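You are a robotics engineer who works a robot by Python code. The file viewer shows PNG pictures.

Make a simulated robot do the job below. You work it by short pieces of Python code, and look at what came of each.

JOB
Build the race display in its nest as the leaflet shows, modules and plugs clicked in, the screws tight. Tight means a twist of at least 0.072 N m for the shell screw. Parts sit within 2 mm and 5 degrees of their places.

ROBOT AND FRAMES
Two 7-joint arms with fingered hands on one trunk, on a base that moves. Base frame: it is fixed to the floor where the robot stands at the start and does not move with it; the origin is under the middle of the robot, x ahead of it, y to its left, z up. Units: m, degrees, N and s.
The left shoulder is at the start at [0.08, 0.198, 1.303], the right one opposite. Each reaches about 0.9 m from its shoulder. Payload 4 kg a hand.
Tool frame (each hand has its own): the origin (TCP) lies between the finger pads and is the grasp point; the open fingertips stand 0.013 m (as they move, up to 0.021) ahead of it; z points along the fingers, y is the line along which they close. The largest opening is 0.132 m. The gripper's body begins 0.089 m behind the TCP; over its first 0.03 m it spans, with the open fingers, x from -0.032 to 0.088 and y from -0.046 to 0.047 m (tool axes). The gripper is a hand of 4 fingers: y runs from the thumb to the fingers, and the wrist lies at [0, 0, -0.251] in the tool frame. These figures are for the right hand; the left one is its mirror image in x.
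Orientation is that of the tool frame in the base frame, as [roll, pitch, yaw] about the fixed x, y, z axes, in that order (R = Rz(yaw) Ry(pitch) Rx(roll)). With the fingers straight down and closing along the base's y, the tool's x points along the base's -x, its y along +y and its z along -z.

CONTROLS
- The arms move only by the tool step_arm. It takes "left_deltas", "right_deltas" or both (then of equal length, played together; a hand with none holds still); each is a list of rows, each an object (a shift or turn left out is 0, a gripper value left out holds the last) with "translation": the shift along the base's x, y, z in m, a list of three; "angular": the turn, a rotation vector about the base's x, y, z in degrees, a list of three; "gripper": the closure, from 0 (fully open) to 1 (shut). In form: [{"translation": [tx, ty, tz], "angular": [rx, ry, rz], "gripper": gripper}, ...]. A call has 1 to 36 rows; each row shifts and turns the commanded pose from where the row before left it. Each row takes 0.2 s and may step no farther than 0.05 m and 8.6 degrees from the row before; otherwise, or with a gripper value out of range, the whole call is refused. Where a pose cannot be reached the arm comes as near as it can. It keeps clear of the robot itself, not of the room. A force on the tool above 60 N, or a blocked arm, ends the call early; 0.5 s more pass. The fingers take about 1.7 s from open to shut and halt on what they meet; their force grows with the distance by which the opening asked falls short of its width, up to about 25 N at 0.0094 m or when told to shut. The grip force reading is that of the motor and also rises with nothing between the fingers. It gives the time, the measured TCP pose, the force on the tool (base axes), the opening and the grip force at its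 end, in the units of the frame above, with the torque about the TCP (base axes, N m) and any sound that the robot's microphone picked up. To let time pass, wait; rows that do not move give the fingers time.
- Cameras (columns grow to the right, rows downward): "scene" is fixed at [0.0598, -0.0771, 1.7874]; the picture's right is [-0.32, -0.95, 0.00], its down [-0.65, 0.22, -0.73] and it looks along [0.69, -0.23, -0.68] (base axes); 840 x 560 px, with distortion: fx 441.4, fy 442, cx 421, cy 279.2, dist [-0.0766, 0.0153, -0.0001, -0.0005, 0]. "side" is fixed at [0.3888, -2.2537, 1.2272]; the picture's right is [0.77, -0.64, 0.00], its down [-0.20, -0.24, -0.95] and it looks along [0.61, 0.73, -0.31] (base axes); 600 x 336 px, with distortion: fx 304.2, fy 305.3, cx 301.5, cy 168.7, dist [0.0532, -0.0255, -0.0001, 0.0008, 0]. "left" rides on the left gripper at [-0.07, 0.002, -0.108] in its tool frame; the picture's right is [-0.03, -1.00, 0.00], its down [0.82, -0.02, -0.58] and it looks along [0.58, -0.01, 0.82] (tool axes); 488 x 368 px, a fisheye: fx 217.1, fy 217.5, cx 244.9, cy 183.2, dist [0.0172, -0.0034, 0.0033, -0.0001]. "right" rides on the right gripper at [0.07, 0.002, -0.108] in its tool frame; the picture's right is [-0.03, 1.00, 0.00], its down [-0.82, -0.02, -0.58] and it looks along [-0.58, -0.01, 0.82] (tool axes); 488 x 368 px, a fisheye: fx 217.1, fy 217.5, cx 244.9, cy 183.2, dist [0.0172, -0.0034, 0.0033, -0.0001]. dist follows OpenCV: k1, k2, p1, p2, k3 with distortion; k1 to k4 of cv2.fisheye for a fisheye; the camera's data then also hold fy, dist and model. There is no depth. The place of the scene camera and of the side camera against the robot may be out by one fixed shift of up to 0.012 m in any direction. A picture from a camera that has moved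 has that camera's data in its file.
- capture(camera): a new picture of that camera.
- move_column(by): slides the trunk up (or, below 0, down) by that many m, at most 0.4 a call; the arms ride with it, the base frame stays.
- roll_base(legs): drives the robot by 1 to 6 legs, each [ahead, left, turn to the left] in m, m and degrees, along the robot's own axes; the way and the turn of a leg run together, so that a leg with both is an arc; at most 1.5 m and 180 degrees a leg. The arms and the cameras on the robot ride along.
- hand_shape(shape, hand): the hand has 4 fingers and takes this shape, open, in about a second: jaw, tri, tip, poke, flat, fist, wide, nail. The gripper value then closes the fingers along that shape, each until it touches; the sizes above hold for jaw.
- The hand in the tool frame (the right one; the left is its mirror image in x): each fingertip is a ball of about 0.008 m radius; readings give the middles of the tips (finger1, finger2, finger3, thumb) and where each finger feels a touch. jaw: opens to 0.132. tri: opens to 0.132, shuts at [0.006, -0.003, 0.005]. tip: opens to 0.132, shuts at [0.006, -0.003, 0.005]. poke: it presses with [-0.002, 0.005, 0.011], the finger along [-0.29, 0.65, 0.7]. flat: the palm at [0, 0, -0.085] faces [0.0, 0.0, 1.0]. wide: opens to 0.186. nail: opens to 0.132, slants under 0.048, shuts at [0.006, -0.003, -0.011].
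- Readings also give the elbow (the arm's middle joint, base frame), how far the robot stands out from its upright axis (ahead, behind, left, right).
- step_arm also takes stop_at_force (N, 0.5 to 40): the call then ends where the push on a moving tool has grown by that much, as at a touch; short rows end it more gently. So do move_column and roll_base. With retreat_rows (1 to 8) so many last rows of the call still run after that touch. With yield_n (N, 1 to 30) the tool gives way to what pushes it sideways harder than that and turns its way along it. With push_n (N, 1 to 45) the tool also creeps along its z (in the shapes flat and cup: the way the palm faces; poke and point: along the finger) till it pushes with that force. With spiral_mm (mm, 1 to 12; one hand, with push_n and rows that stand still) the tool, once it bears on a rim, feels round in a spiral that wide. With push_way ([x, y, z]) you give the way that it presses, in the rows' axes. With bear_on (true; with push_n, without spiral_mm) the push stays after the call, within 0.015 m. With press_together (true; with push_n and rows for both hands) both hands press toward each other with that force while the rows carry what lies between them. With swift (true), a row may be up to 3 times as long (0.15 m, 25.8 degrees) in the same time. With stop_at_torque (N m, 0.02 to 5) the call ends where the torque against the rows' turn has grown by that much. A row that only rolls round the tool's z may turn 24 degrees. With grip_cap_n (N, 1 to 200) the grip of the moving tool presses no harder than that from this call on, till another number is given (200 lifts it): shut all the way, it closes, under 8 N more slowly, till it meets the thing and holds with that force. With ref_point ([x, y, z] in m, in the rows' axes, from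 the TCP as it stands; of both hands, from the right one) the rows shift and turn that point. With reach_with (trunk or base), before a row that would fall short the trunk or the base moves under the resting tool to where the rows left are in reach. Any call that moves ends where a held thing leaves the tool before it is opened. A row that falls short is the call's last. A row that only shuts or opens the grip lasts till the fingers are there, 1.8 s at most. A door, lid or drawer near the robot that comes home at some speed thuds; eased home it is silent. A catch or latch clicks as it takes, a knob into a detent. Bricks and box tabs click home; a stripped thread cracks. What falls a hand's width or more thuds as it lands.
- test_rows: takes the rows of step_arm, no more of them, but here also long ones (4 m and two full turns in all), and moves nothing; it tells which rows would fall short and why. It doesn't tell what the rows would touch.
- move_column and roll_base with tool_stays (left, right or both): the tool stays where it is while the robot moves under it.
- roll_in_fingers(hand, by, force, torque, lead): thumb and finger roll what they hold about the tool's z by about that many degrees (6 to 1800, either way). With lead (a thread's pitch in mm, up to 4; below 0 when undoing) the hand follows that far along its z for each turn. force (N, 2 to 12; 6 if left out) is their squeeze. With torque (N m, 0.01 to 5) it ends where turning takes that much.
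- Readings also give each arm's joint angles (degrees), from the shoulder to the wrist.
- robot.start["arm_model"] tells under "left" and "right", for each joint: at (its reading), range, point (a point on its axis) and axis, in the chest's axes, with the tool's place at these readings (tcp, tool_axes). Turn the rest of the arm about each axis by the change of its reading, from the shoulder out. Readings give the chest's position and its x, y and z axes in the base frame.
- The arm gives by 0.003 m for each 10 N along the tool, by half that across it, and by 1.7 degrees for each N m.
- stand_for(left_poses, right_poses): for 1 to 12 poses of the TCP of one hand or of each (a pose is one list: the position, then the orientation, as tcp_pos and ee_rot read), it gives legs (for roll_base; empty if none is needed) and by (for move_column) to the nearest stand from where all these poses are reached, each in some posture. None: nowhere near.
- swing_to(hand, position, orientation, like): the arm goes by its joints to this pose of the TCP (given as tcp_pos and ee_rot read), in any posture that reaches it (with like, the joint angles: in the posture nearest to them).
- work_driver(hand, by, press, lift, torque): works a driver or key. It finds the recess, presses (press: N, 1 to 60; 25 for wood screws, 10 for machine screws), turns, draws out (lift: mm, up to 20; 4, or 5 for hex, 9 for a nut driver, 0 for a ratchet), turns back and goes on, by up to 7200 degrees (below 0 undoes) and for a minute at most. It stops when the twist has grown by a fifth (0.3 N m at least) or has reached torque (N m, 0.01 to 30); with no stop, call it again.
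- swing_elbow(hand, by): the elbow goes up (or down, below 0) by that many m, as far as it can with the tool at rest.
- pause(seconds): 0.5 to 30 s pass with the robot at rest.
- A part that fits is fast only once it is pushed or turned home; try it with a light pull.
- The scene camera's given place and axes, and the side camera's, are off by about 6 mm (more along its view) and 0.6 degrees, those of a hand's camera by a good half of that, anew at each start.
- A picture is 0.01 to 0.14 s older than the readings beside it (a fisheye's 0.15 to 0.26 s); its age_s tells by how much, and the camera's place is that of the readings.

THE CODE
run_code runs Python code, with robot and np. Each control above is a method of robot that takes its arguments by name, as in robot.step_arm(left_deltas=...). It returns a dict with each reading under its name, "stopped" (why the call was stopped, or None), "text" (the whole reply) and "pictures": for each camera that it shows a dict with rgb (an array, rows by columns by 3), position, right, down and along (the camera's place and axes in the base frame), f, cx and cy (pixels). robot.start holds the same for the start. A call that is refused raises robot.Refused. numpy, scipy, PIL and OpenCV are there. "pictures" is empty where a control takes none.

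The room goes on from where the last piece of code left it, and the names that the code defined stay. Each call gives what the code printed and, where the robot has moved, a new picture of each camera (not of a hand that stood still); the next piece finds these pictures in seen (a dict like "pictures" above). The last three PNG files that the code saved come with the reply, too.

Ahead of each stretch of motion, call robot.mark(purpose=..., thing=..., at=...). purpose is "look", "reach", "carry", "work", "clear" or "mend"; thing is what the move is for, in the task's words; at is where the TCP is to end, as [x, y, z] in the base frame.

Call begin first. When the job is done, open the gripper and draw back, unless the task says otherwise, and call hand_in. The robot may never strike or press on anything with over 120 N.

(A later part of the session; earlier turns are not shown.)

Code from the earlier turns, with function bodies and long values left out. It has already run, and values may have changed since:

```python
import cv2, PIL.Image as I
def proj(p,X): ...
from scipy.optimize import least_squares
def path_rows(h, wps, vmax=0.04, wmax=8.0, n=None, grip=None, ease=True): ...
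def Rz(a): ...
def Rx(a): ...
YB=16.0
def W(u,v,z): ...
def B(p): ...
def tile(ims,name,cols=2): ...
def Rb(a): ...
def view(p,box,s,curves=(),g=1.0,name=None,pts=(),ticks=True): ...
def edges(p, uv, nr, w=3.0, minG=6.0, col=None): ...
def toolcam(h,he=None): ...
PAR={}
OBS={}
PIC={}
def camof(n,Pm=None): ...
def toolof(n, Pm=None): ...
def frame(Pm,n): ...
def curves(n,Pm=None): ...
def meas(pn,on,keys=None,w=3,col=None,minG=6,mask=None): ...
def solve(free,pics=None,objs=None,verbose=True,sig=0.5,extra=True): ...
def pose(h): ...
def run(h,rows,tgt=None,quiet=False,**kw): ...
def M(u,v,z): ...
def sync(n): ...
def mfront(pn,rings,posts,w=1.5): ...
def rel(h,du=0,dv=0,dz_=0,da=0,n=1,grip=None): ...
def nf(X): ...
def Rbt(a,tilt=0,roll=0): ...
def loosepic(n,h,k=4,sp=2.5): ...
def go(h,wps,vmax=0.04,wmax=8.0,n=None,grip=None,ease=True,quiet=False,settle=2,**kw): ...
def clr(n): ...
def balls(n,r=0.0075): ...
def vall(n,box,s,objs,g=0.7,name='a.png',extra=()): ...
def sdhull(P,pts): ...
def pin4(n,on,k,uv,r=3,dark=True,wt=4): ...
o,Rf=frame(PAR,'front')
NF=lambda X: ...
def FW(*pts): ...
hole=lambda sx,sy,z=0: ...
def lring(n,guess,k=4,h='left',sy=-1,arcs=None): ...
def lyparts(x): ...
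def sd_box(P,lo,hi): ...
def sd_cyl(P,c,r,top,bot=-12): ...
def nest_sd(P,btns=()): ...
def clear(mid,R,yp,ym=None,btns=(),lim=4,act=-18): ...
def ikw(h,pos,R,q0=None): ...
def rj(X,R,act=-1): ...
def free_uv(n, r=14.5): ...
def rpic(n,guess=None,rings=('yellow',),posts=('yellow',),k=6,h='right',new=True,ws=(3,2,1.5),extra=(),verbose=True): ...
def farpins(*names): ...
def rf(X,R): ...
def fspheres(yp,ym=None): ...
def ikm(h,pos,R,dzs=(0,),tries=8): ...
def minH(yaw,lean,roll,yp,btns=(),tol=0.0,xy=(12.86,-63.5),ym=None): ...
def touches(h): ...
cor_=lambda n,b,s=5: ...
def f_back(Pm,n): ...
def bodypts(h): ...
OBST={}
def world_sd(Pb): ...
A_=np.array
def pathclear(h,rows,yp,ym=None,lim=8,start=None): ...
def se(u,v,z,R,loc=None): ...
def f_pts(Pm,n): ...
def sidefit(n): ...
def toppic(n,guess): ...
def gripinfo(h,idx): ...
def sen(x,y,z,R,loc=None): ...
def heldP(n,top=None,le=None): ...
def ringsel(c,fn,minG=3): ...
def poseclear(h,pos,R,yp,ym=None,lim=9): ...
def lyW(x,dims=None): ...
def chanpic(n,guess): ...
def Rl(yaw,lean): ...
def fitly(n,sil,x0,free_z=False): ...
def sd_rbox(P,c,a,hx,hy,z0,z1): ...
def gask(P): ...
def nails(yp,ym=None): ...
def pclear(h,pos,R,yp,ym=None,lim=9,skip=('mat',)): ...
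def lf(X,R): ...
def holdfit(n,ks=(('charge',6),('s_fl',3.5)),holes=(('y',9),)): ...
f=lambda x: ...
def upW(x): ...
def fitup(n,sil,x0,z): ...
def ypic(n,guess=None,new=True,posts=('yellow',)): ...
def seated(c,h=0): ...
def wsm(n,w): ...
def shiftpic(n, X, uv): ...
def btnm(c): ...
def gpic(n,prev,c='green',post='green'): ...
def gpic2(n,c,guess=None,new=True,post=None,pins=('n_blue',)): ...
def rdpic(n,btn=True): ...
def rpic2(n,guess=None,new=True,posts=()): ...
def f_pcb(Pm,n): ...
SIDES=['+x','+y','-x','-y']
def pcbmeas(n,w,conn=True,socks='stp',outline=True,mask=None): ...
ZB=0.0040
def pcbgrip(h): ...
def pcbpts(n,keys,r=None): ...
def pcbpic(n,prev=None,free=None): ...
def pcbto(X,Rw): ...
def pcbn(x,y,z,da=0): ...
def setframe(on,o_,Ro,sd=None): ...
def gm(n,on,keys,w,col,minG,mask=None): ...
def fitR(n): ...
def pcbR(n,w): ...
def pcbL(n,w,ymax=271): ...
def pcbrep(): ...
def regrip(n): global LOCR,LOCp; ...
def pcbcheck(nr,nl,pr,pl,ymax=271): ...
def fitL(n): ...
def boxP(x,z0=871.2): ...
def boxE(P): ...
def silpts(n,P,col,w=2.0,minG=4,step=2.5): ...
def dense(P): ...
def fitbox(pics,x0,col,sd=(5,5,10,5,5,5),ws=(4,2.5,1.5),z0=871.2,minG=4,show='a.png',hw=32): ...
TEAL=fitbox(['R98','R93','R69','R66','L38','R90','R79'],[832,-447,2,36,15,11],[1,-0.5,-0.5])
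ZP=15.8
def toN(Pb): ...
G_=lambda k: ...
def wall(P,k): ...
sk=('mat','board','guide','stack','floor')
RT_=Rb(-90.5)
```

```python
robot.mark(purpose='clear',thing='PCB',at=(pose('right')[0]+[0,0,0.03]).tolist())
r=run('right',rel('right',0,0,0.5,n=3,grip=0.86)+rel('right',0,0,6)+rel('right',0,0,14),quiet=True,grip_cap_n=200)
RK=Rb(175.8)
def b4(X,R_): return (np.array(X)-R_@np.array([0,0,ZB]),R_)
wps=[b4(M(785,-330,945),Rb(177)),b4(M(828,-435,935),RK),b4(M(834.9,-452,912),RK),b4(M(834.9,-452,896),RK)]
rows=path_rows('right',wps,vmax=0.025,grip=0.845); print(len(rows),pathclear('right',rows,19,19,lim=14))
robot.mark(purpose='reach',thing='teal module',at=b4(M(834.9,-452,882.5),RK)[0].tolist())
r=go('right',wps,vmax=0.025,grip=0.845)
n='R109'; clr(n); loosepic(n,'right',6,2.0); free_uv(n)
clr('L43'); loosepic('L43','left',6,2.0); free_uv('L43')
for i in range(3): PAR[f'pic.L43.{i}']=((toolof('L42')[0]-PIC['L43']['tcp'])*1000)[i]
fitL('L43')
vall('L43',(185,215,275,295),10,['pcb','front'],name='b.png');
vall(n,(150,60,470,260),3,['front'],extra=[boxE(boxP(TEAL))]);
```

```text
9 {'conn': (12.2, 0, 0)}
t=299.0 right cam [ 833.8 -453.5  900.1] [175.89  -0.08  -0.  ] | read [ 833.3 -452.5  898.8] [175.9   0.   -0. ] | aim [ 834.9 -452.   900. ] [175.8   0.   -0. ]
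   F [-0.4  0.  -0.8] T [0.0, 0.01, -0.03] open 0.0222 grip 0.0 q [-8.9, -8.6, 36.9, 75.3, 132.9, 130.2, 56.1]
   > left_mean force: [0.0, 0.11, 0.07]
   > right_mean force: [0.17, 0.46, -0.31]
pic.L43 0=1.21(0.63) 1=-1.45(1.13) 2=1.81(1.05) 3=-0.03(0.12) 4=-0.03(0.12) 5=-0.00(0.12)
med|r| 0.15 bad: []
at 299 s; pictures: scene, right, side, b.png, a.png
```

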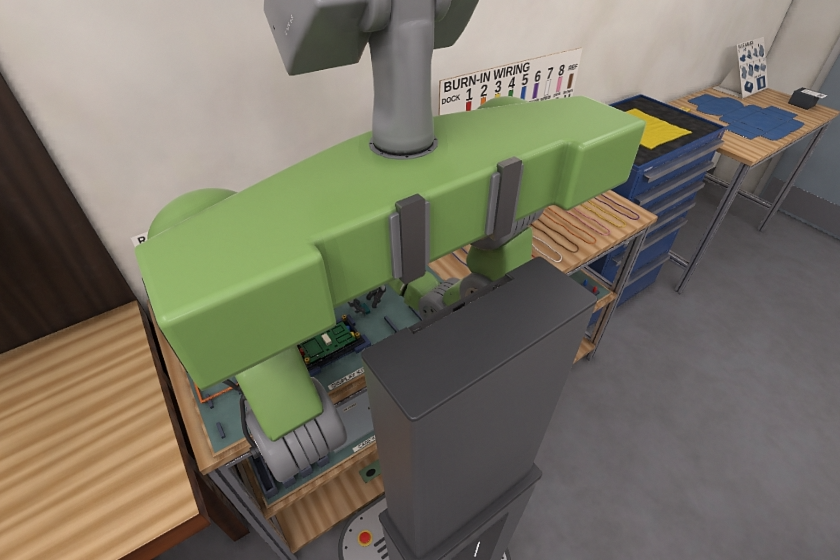

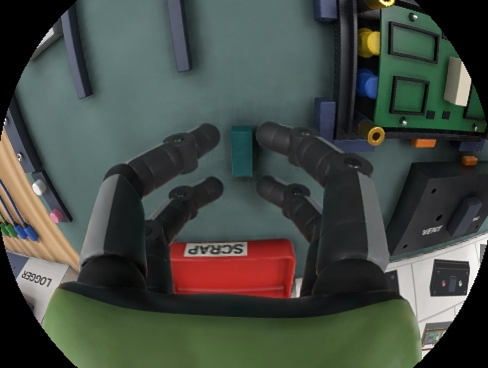

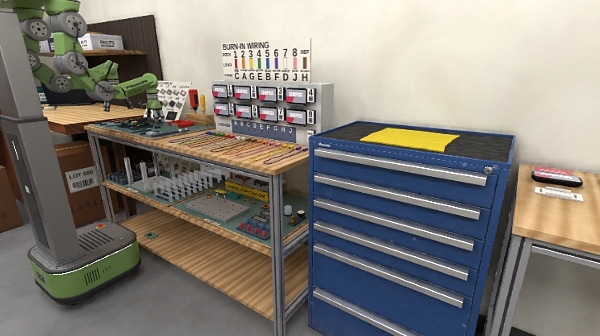

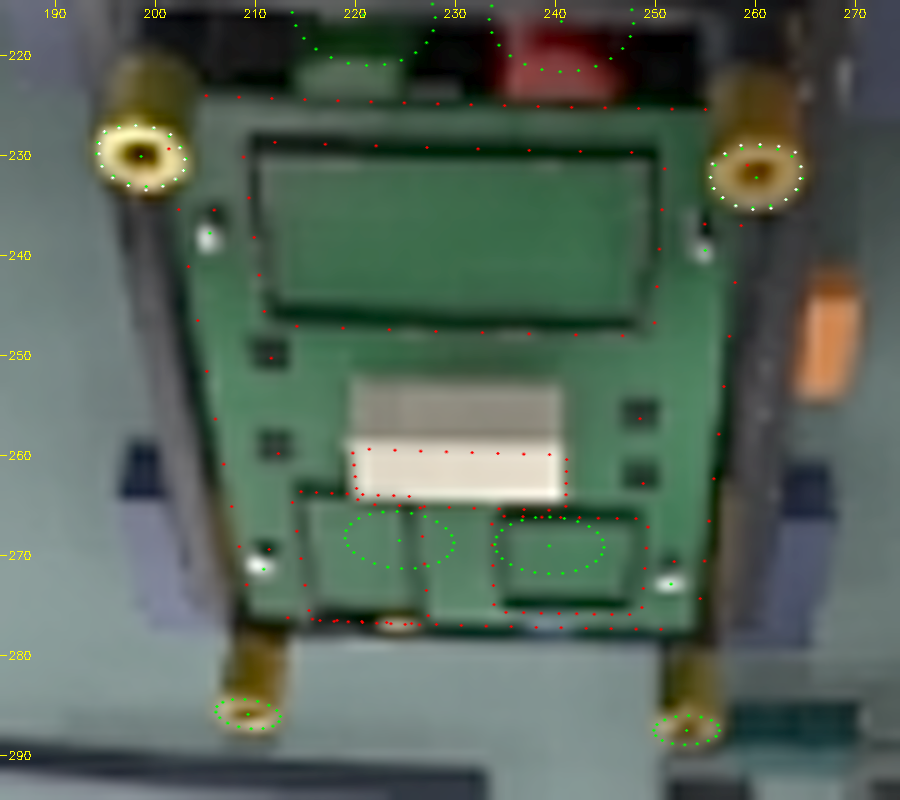

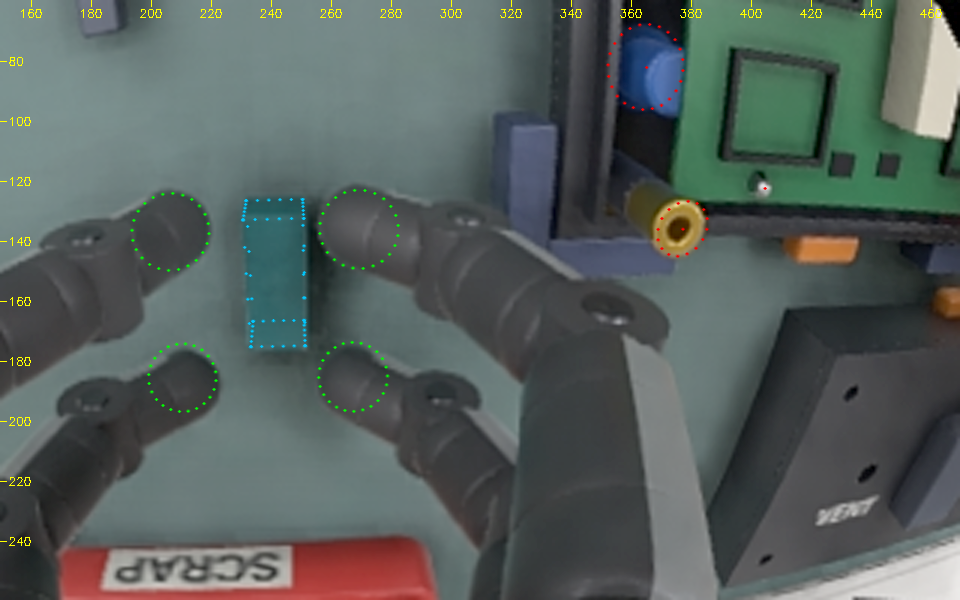

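```python
for k in [k for k in OBS if k[1]=='pcb']: del OBS[k]
setframe('pcb',FW((0.1,-0.2,15.8))[0],Rf@Rz(0.2),(0.4,0.4,0.4,0.3,0.15,0.15))
def boardm(n,w,socks='stp',chips=(),outline=('o-y','o+x','o-x'),conn=True,mask=None):
    lim=lambda uv:(uv[:,1]<284)&(np.hypot(uv[:,0]-245,uv[:,1]-183)<235)&(True if mask is None else mask(uv))
    if outline: meas(n,'pcb',list(outline),w,[0.3,-1,0.3],6,mask=lim)
    if conn: meas(n,'pcb',['c'+s for s in SIDES],min(w,1.5),[-.7,-.3,-.6],15,mask=lim)
    for k in socks: meas(n,'pcb',[k+s for s in SIDES],min(w,1.5),[-0.3,1,-0.3],5,mask=lim)
    if chips: pcbpts(n,chips)
n='R109'
for w in (3,2,1.5):
    mfront(n,[],['blue'],w); pin4(n,'front','pc_blue',proj(camof(n),curves('front')['pc_blue'])[0],3.5,True,2); farpins('n_blue','n_yellow')(n,w)
    if w<3: boardm(n,w,'tp',('k2','k3'),conn=False)
    solve(['pic.'+n],[n],None,w==1.5,extra=False)
sync(n)
TEAL=fitbox(['R109','R98','R93','R69','R66','R90','R79'],TEAL,[1,-0.5,-0.5],ws=(2.5,1.5),hw=32)
vall(n,(340,0,488,150),6,['pcb','front'],name='b.png');
view(PIC[n],(215,115,270,185),12,[],g=0.7,name='c.png');
```

```text
pic.R109 0=-0.24(0.31) 1=1.14(0.39) 2=-0.03(0.47) 3=-0.01(0.11) 4=0.01(0.11) 5=-0.05(0.10)
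med|r| 0.43 bad: [(('R109', 'pcb', 'o-y'), 1.0), (('R109', 'pcb', 'o-x'), 0.6), (('R109', 'pcb', 't+y'), -1.2), (('R109', 'pcb', 't-x'), 0.6), (('R109', 'pcb', 't-y'), -0.6), (('R109', 'pcb', 'p+y'), -1.2), (('R109', 'pcb', 'p-x'), 0.7)]
box [ 834.56 -451.5    -4.29   31.48   12.58   12.97] sd [0.16 0.23 0.17 0.19 0.08 0.33] offs [[0.6, 0.1], [0.5, -0.1], [0.7, 0.1], [-0.1, -1.3], [-0.1, -0.7], [0.0, 0.3], [0.1, 0.3]]
at 299 s; pictures: a.png, b.png, c.png
```

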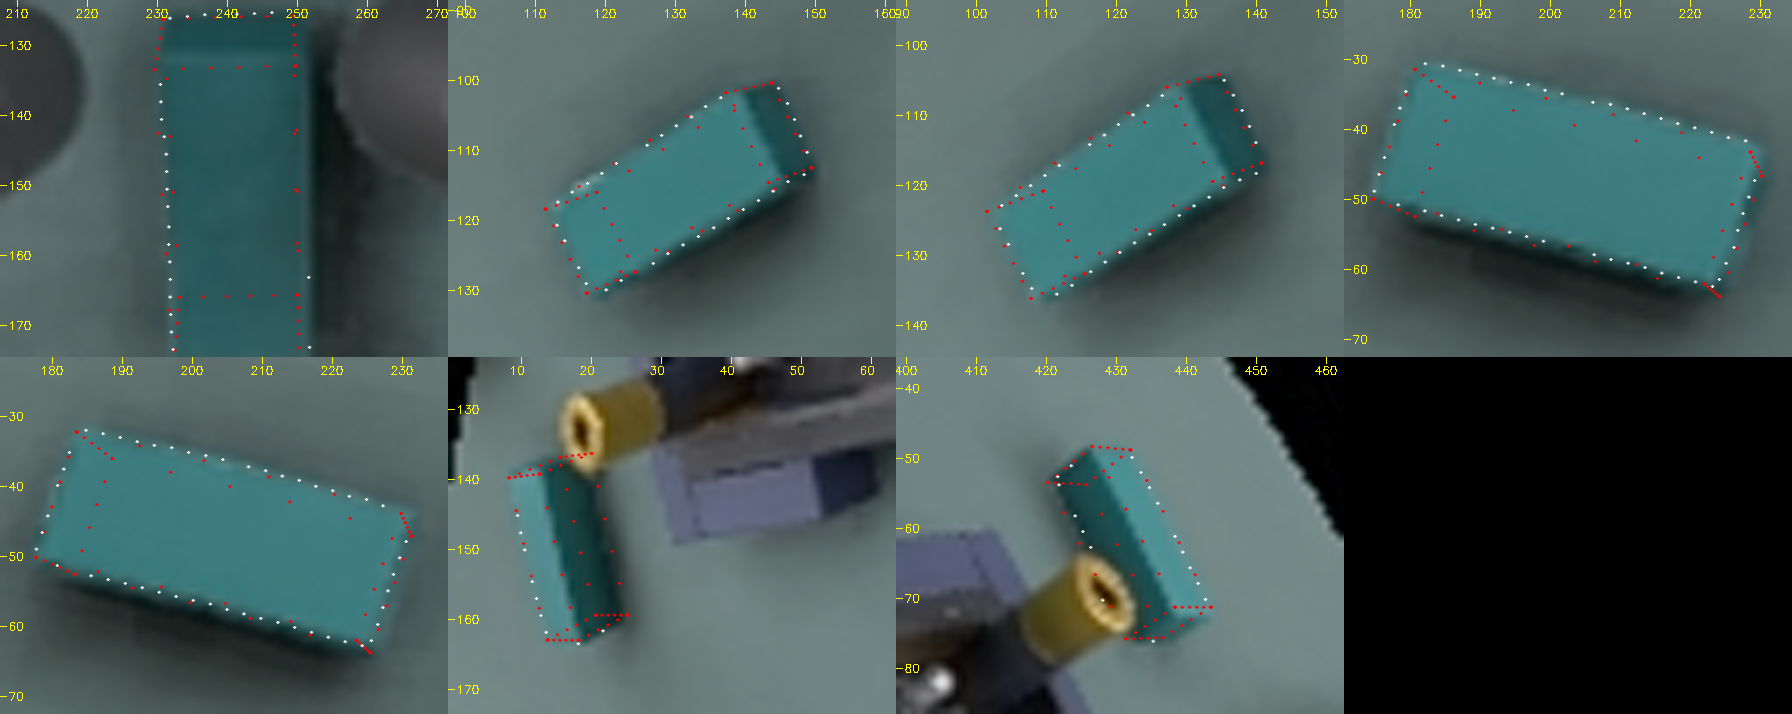

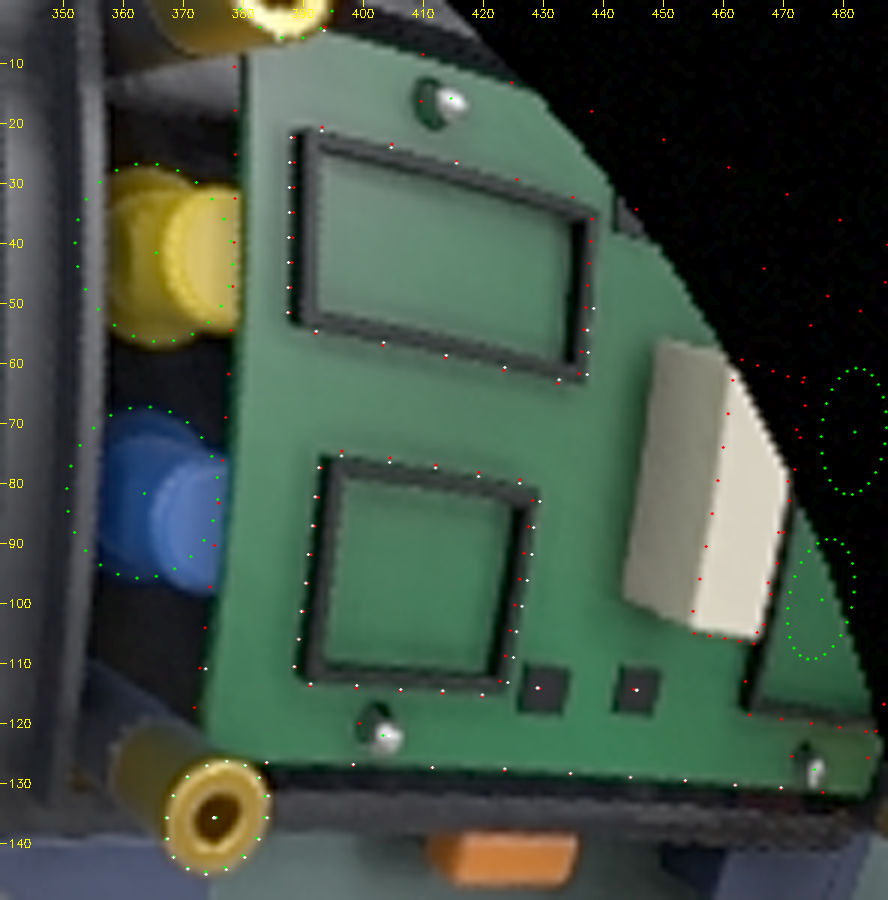

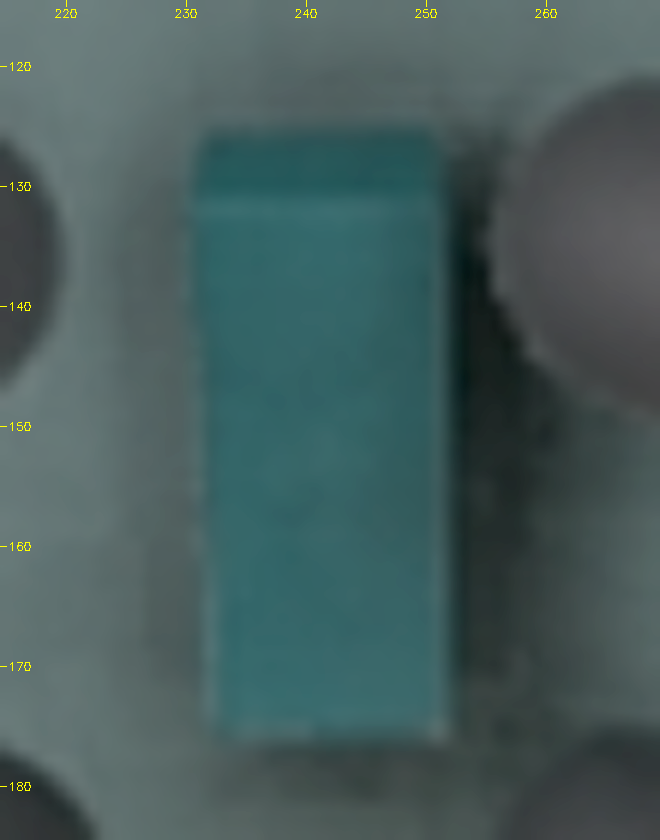

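```python
def fitcorners(D,x0,z0=871.2,sd=(5,5,10,5,5,5),so=0.3,show='a.png',hw=32):
    x0=np.array(x0,float); ns=list(D); idx={}
    for n in ns:
        uv=proj(camof(n),boxP(x0,z0)); idx[n]=[min(range(8),key=lambda i:np.linalg.norm(uv[i]-p_[:2])+(1e3 if (i%2)!=p_[2] else 0)) for p_ in np.array(D[n],float)]
    def f(y):
        P=boxP(y[:6],z0); o=y[6:].reshape(-1,2)
        return np.concatenate([(proj(camof(n),P[idx[n]])+o[i]-np.array(D[n])[:,:2]).ravel()/0.4 for i,n in enumerate(ns)]+[(y[:6]-x0)/np.array(sd),y[6:]/so])
    s=least_squares(f,np.r_[x0,np.zeros(2*len(ns))],loss='soft_l1'); x=s.x[:6]
    print('box',np.round(x,2),'sd',np.round(np.sqrt(np.diag(np.linalg.pinv(s.jac.T@s.jac)))[:6],2),'offs',np.round(s.x[6:],1),'rms',np.round(np.std(s.fun)*0.4,2))
    return x
TEAL=fitcorners({'R109':[(230.7,131.3,1),(251.9,131.3,1),(231.6,176.5,1),(252.2,176.5,1),(231.3,125.4,0),(251.3,125.3,0)],
 'R98':[(112.3,118.2,1),(139,101,1),(145.8,114,1),(119,131,1),(144.3,100.3,0),(150.3,113.3,0)],
 'R93':[(102.5,123.7,1),(129.7,105.2,1),(136.5,118.5,1),(109.3,136.5,1),(135.3,104.2,0),(141.7,117.3,0)]},TEAL,so=0.6)
print(np.round(B(toolof('R109')[0])*1000,1))
T1=fitcorners({'R109':[(230.7,131.3,1),(251.9,131.3,1),(231.6,176.5,1),(252.2,176.5,1),(231.3,125.4,0),(251.3,125.3,0)]},TEAL,sd=(5,5,10,0.3,0.3,0.3),so=0.01)
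```

```text
box [ 835.1  -450.94   -4.57   33.6    13.43   10.19] sd [0.5  0.35 0.38 0.4  0.19 0.5 ] offs [ 0.3  0.6  0.1 -0.3  0.2 -0.3] rms 0.39
[ 833.8 -452.5  900.1]
box [ 835.65 -451.01   -5.44   34.16   13.59   10.49] sd [0.25 0.25 0.78 0.36 0.22 0.41] offs [-0.  0.] rms 0.34
at 299 s; pictures: none, as the robot has not moved
```

```python
TEAL=np.array([835.5,-451.0,-5.0,34.0,13.6,10.3]); RK=Rb(175)
r=go('right',[b4(M(836.0,-451.2,890),RK),b4(M(836.0,-451.2,880.0),RK)],vmax=0.004,stop_at_force=2.2)
gripinfo('right',[0,1,2,3])
def sidepic(n,prev):
    clr(n); loosepic(n,'right',6,2.0); free_uv(n); o1=(toolof(prev)[0]-PIC[prev]['tcp'])*1000
    for i in range(3): PAR[f'pic.{n}.{i}']=o1[i]
    for w in (3,2,1.5):
        mfront(n,[],['blue'],w); pin4(n,'front','pc_blue',proj(camof(n),curves('front')['pc_blue'])[0],3.5,True,2); farpins('n_blue','n_yellow')(n,w)
        if w<3: boardm(n,w,'',('k2','k3'),conn=False,outline=('o+x',))
        solve(['pic.'+n],[n],None,w==1.5,extra=False)
    sync(n); t,R=toolof(n); print('ball mid',np.round(B(t+R@[0,0,ZB])*1000,1))
sidepic('R110','R109')
view(camof('R110'),(195,115,290,205),9,[boxE(boxP(TEAL)),balls('R110')],g=0.7,name='a.png');
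```

```text
t=300.8 right cam [ 834.9 -450.7  884.7] [175.06  -0.1   -0.05] | read [ 835.1 -451.7  883.9] [175.2  -0.2   0.1] | aim [ 836.  -451.2  884. ] [175.   0.  -0.]
   F [-0.7 -0.4  0.5] T [0.0, -0.02, -0.03] open 0.0222 grip 0.0 q [-9.1, -7.0, 34.0, 74.3, 135.2, 126.5, 59.4]
   > left_mean force: [-0.09, 0.34, -0.12]
   > right_mean force: [0.05, -0.31, -0.2]
pic.R110 0=1.52(0.29) 1=0.46(0.44) 2=-1.63(0.49) 3=0.01(0.12) 4=-0.01(0.11) 5=-0.03(0.11)
med|r| 0.21 bad: [(('R110', 'pcb', 'k2'), 2.0)]
ball mid [ 836.5 -450.7  879.1]
at 301 s; pictures: scene, right, side, a.png
```

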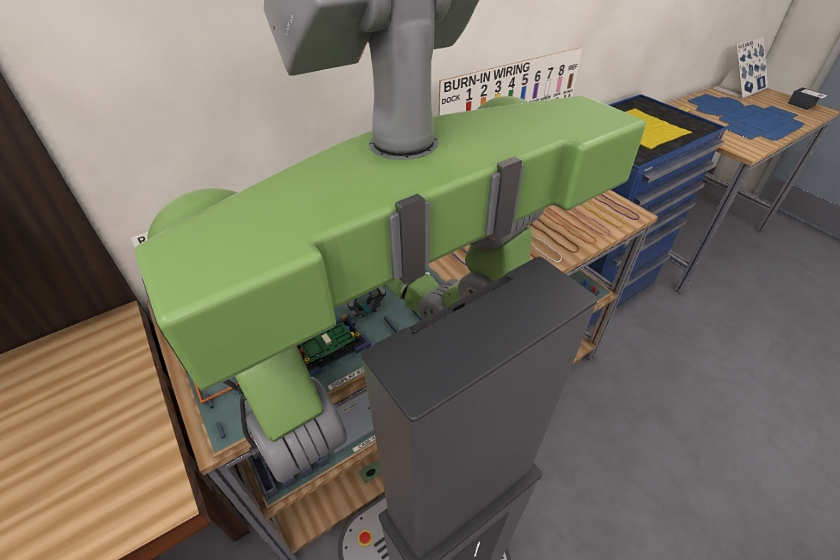

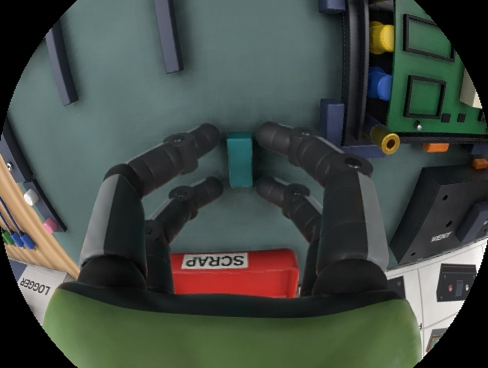

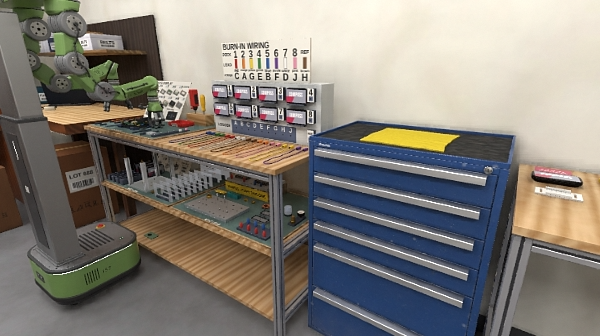

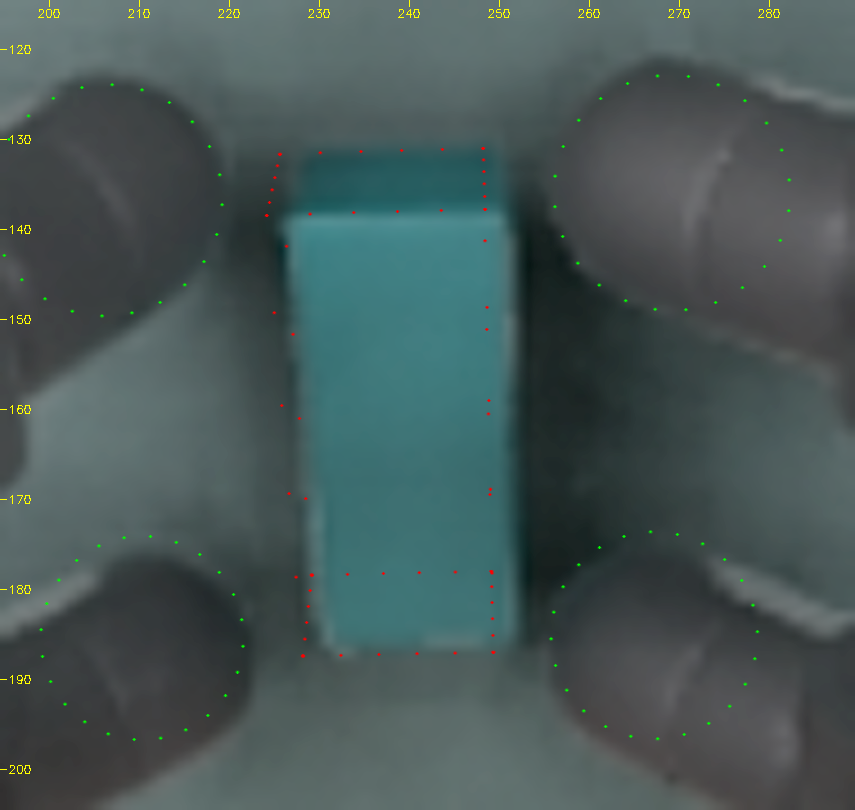

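```python
r=run('right',rel('right',0,0.7,-0.6)+rel('right',0,0,-2.4,n=4)+rel('right',n=2),stop_at_force=2.0)
gripinfo('right',[0,1,2,3])
sidepic('R111','R109')
view(camof('R111'),(195,115,290,205),9,[boxE(boxP(TEAL)),balls('R111')],g=0.7,name='a.png');
```

```text
t=302.3 right cam [ 835.6 -451.7  884.1] [175.06  -0.09   0.09] | read [ 836.3 -450.9  883.5] [175.2  -0.1   0.2]
   F [-1.2 -0.1  2. ] T [-0.07, -0.01, -0.04] open 0.0213 grip 0.1 q [-9.2, -6.9, 34.0, 74.2, 135.1, 126.6, 59.5]
   > right_touch: [-, -, [-0.0194, -0.017, 0.0151], -]
   > stopped in row 5 (right hand): the force on the tool changed by as much as was asked; the commanded pose now lies on the row's line, as far along as the tool got
  tip [-18.  -17.8   6.3] touch [-19.4 -17.   15.1] vec in bench [ 1.4  0.7 -8.8]
pic.R111 0=-0.05(0.35) 1=2.50(0.76) 2=-0.78(0.84) 3=0.02(0.12) 4=-0.01(0.11) 5=-0.03(0.10)
med|r| 0.19 bad: [(('R111', 'front', 'n_yellow'), 0.8), (('R111', 'pcb', 'k2'), 1.5)]
ball mid [ 836.3 -449.2  879.3]
at 302 s; pictures: scene, side, a.png
```

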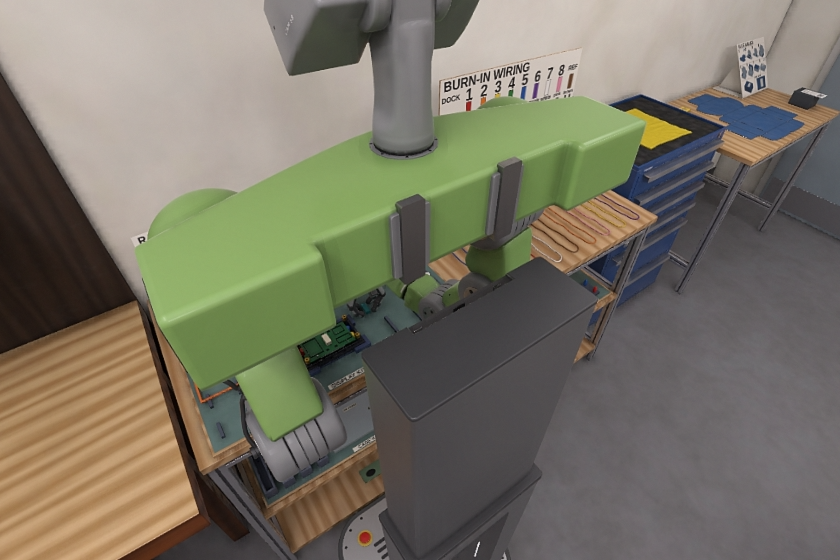

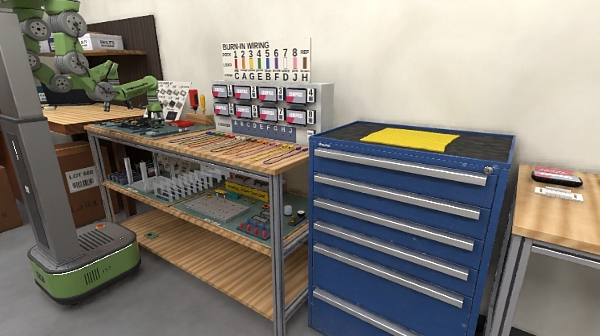

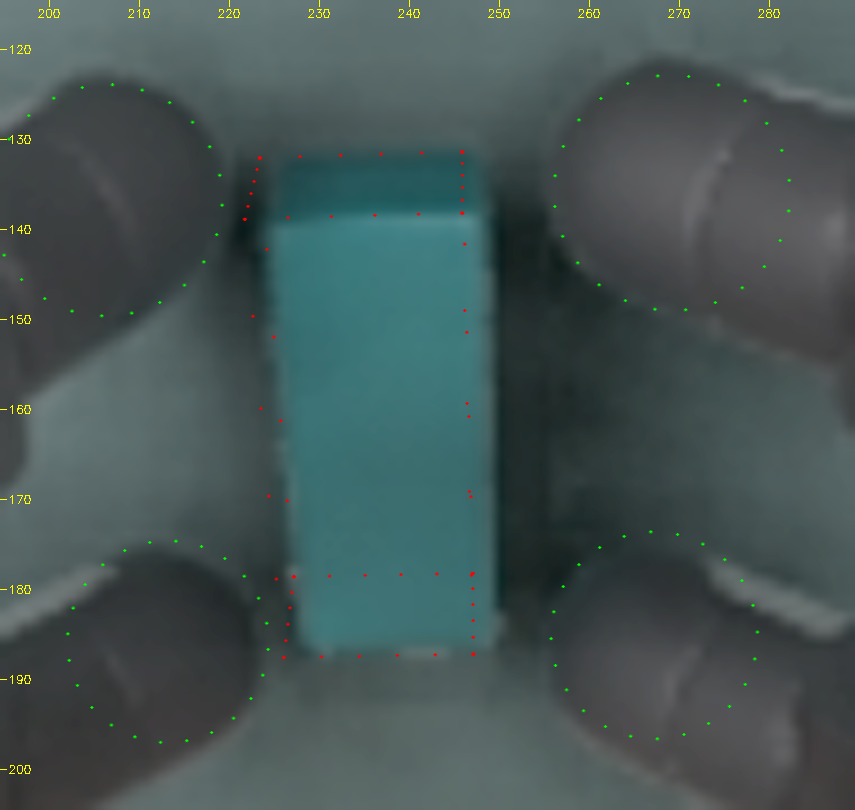

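```python
r=run('right',rel('right',0.6,-0.6,1.1)+rel('right',n=1)+rel('right',n=3,grip=1.0),grip_cap_n=6)
gripinfo('right',[0,1,2,3])
sidepic('R112','R109')
view(camof('R112'),(195,115,290,205),9,[balls('R112')],g=0.7,name='a.png');
```

```text
t=304.3 right cam [ 835.  -452.2  884. ] [175.    -0.11  -0.04] | read [ 836.2 -450.7  885.1] [175.2  -0.2   0.1]
   F [ 0.2 -0.2  0.3] T [0.02, 0.0, 0.01] open 0.0112 grip 4.3 q [-9.1, -6.8, 34.1, 74.2, 135.2, 126.6, 59.3]
   > left_mean force: [-0.28, 0.09, 0.11]
   > right_mean force: [0.02, -0.24, 0.25]
   > right_touch: [[0.0178, 0.0067, 0.0054], [-0.0147, 0.0077, 0.0053], [-0.015, -0.0062, 0.0051], [0.019, -0.0065, 0.0051]]
  tip [18.  13.4  4.6] touch [17.8  6.7  5.4] vec in bench [-0.4 -6.7 -0.8]
  tip [-17.8  12.4   4.4] touch [-14.7   7.7   5.3] vec in bench [-3.5 -4.4 -0.9]
  tip [-17.5 -10.6   4.6] touch [-15.   -6.2   5.1] vec in bench [-2.1  4.6 -0.5]
  tip [ 19.1 -11.9   5.1] touch [19.  -6.5  5.1] vec in bench [0.6 5.4 0. ]
pic.R112 0=1.61(0.30) 1=1.53(0.47) 2=1.07(0.54) 3=0.01(0.12) 4=-0.02(0.12) 5=-0.02(0.11)
med|r| 0.3 bad: [(('R112', 'front', 'pc_blue'), 0.6), (('R112', 'front', 'n_yellow'), -1.2), (('R112', 'pcb', 'k2'), 1.2)]
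ball mid [ 837.  -451.2  881.1]
at 304 s; pictures: scene, right, side, a.png
```

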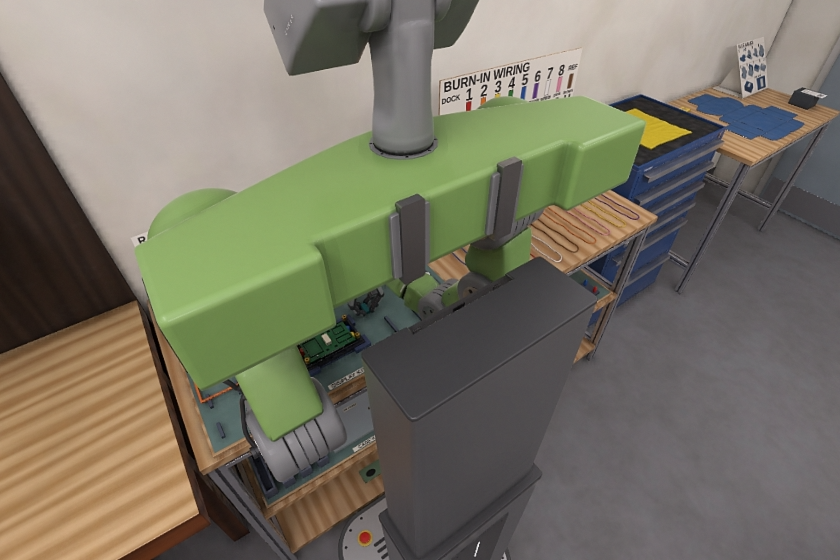

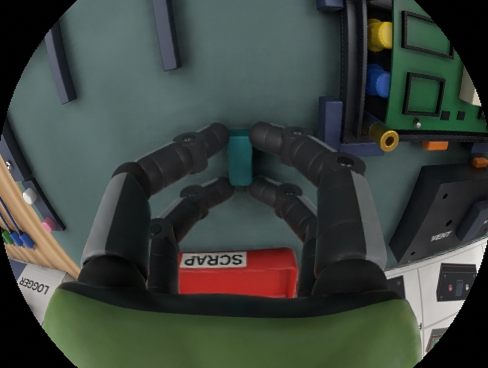

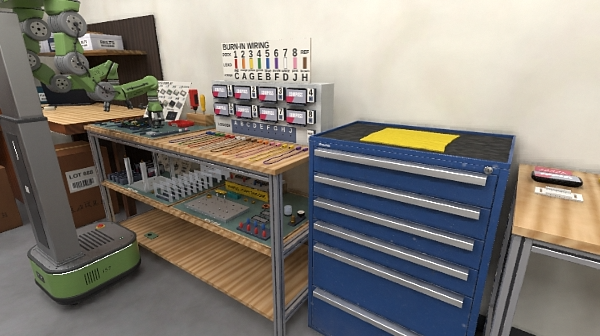

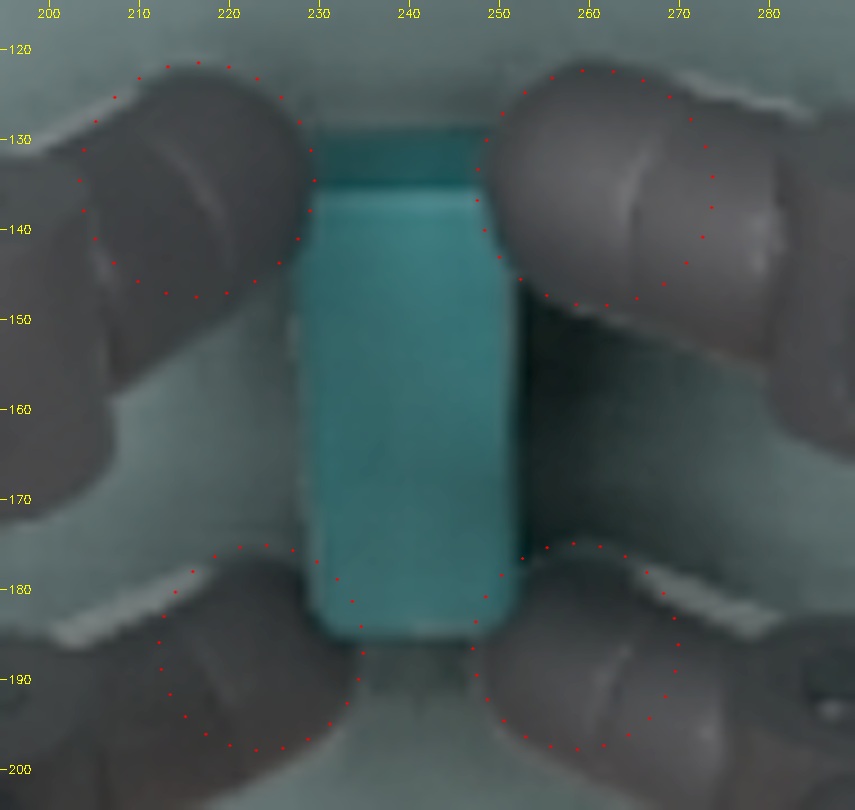

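```python
def modP(x,dims):  # tool frame: x,y of centre, z of top, yaw
    L,Wd,H=dims; c=np.array([[sx*L/2,sy*Wd/2,z] for sx in (1,-1) for sy in (1,-1) for z in (H,0)]); return (c@Rz(x[3]).T+np.array(x[:3]))*1e-3
def fitmod(obs,dims,x0,sd=(3,3,0.3,3),h='right'):
    qt=toolcam(h); E={'near':(1,3),'far':(5,7),'left':(3,7),'right':(1,5),'nearb':(0,2)}
    def f(x):
        P=modP(x,dims); out=[]
        for k,pts in obs.items():
            uv=proj(qt,np.linspace(P[E[k][0]],P[E[k][1]],12))
            for p_ in pts:
                i=min(np.argmin(np.linalg.norm(uv-p_,axis=1)),10); t_=uv[i+1]-uv[i]; t_/=np.linalg.norm(t_); out.append((p_[0]-uv[i][0])*t_[1]-(p_[1]-uv[i][1])*t_[0])
        return np.r_[np.array(out)/0.3,(x-np.array(x0))/np.array(sd)]
    s=least_squares(f,x0); print('in hand',np.round(s.x,2),'res',np.round(s.fun[:-4]*0.3,1)); return s.x
MD=(34,13.6,10.3)
MX=fitmod({'near':[(232,135.8),(246,135.4)],'far':[(236,185.7),(246,185.4)],'nearb':[(232,129),(246,128.5)],'left':[(227.4,150),(228.2,165),(229,178)],'right':[(251.7,150),(252,165),(252.3,175)]},MD,[2,0,4.2,0])
def modto(x,y,z,a,X=None,dims=None):
    # pose that puts the module's bottom centre at nest x,y,z with tool yaw a (bench deg, nest-relative)
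    X=MX if X is None else X; dims=MD if dims is None else dims; R_=Rf@Rz(a+X[3])@Rx(180); return (FW((x,y,z))[0]-R_@(np.array([X[0],X[1],X[2]+dims[2]])*1e-3),R_)
def modW(n): t,R=toolof(n); return t+modP(MX,MD)@R.T
o_,Ro=frame(PAR,'pcb'); SK={k:NF(o_+Ro@np.array([G_(k+'x'),G_(k+'y'),0])*1e-3) for k in 'stp'}; print(SK)
t,R=pose('right')
wps=[(t+[0,0,0.015],R),(M(825,-440,930),Rb(-170)),(M(772,-360,942),Rb(-105)),modto(SK['t'][0],SK['t'][1],ZP+26,-89.8),modto(SK['t'][0],SK['t'][1],ZP+14,-89.8)]
rows=path_rows('right',wps,vmax=0.02,wmax=8); print(len(rows),pathclear('right',rows,12.5,12.5,lim=12)); print(robot.test_rows(right_deltas=rows)['text'])
view(camof('R112'),(195,115,290,205),9,[boxE(modW('R112'))],g=0.7,name='a.png');
```

```text
in hand [1.66 1.05 3.15 0.23] res [-0.1 -0.2  0.8  0.7 -0.4 -0.5 -0.5 -0.7 -0.9  0.5  0.7  0.9]
{'s': array([-0.2, 40. , 15.8]), 't': array([-16.7, -40. ,  15.8]), 'p': array([ 15.8, -39.7,  15.8])}
15 {'mat': (5.2, 0, 0), 'post': (4.1, 14, 0), 'conn': (8.0, 14, 0), 'walls': (11.6, 14, 0)}
every row is in reach
right fingertips at the last pose, as now bent (base frame): [[0.816, -0.142, 0.919], [0.807, -0.107, 0.919], [0.83, -0.1, 0.919], [0.841, -0.136, 0.919]]
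at 304 s; pictures: scene, side, a.png
```

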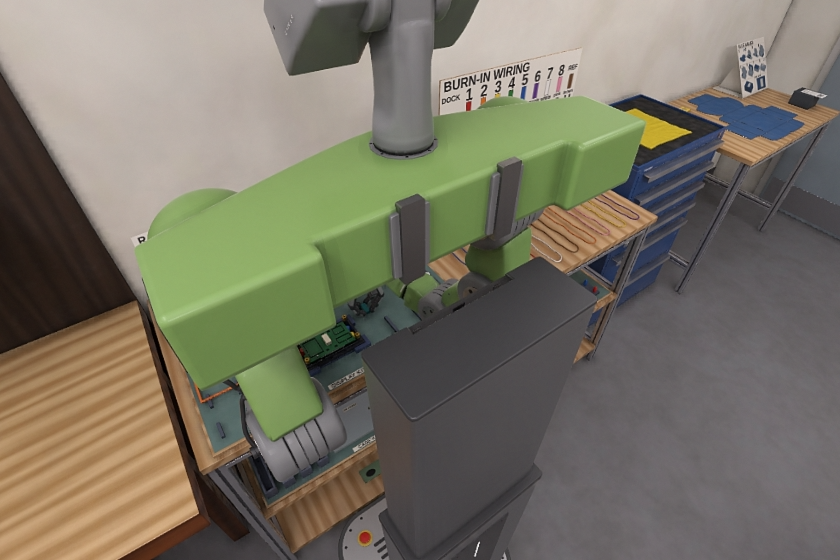

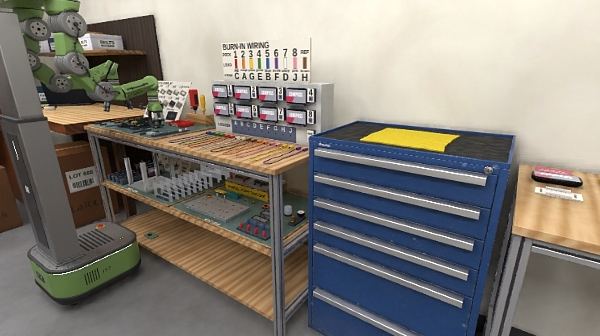

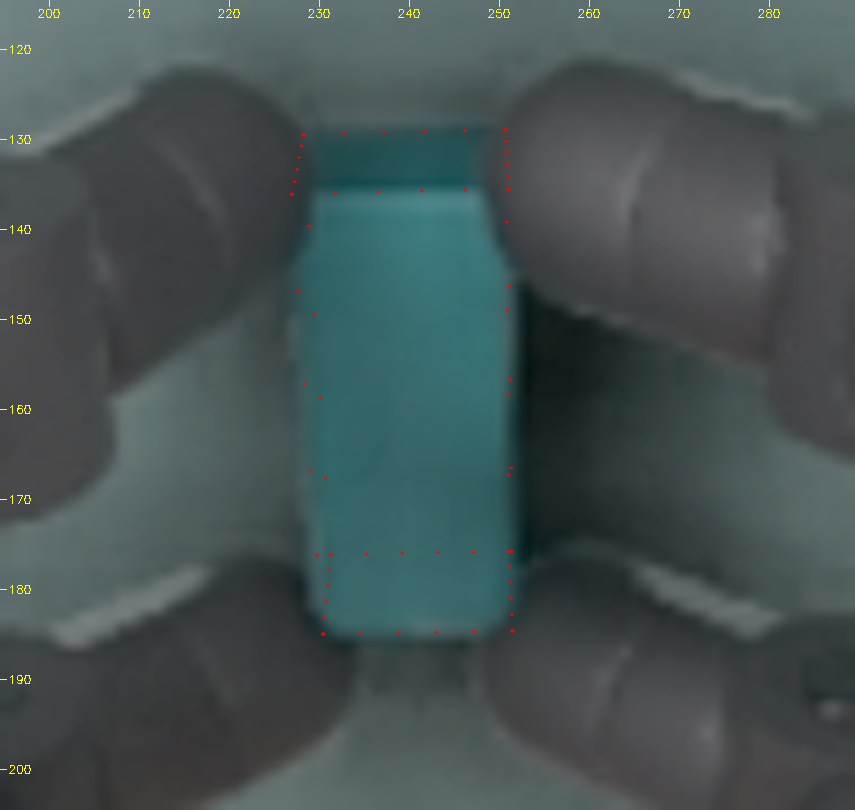

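```python
MD=(34.6,14.3,10.4)
OB={'near':[(232,135.8),(246,135.4)],'far':[(236,185.7),(246,185.4)],'nearb':[(232,129),(246,128.5)],'left':[(227.4,150),(228.2,165),(229,178)],'right':[(251.7,150),(252,165),(252.3,175)]}
MX=fitmod(OB,MD,[2,0,4.0,0])
wps[-2:]=[modto(SK['t'][0]+0.5,SK['t'][1]+1,ZP+26,-89.8),modto(SK['t'][0]+0.5,SK['t'][1]+1,ZP+15,-89.8)]
robot.mark(purpose='carry',thing='teal module',at=modto(SK['t'][0],SK['t'][1],ZP,-89.8)[0].tolist())
r=go('right',wps,vmax=0.02,wmax=8)
gripinfo('right',[0,1,2,3])
n='R113'; clr(n); loosepic(n,'right',6,2.0); free_uv(n)
vall(n,(140,70,380,290),5,['pcb','front'],extra=[boxE(modW(n))]);
```

```text
in hand [1.26 1.03 3.62 0.18] res [ 0.  -0.   0.4  0.3 -0.2 -0.3  0.1 -0.2 -0.4 -0.   0.2  0.4]
t=307.7 right cam [ 762.2 -342.4  927.3] [-90.11   0.4    0.15] | read [ 762.  -342.5  926.3] [-90.    0.4  -0. ] | aim [ 761.  -343.3  926.4] [-90.14   0.    -0.  ]
   F [ 0.2  0.2 -0.1] T [-0.04, 0.01, -0.03] open 0.011 grip 6.1 q [-28.2, -22.5, 54.3, 73.6, 131.4, 132.9, -20.4]
   > left_mean force: [-0.51, 0.31, 0.08]
   > right_mean force: [-0.11, 0.14, -0.37]
   > right_touch: [[0.0178, 0.0081, 0.0051], [-0.0149, 0.0078, 0.0046], [-0.0144, -0.0061, 0.0049], [0.0193, -0.0065, 0.0049]]
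  tip [18.  13.4  4.6] touch [17.8  8.1  5.1] vec in bench [ 5.3  0.2 -0.5]
  tip [-17.9  12.3   4.1] touch [-14.9   7.8   4.6] vec in bench [ 4.5 -3.  -0.5]
  tip [-17.5 -10.6   4.6] touch [-14.4  -6.1   4.9] vec in bench [-4.5 -3.1 -0.3]
  tip [ 19.1 -11.9   5.1] touch [19.3 -6.5  4.9] vec in bench [-5.4 -0.2  0.2]
at 308 s; pictures: scene, right, side, a.png
```

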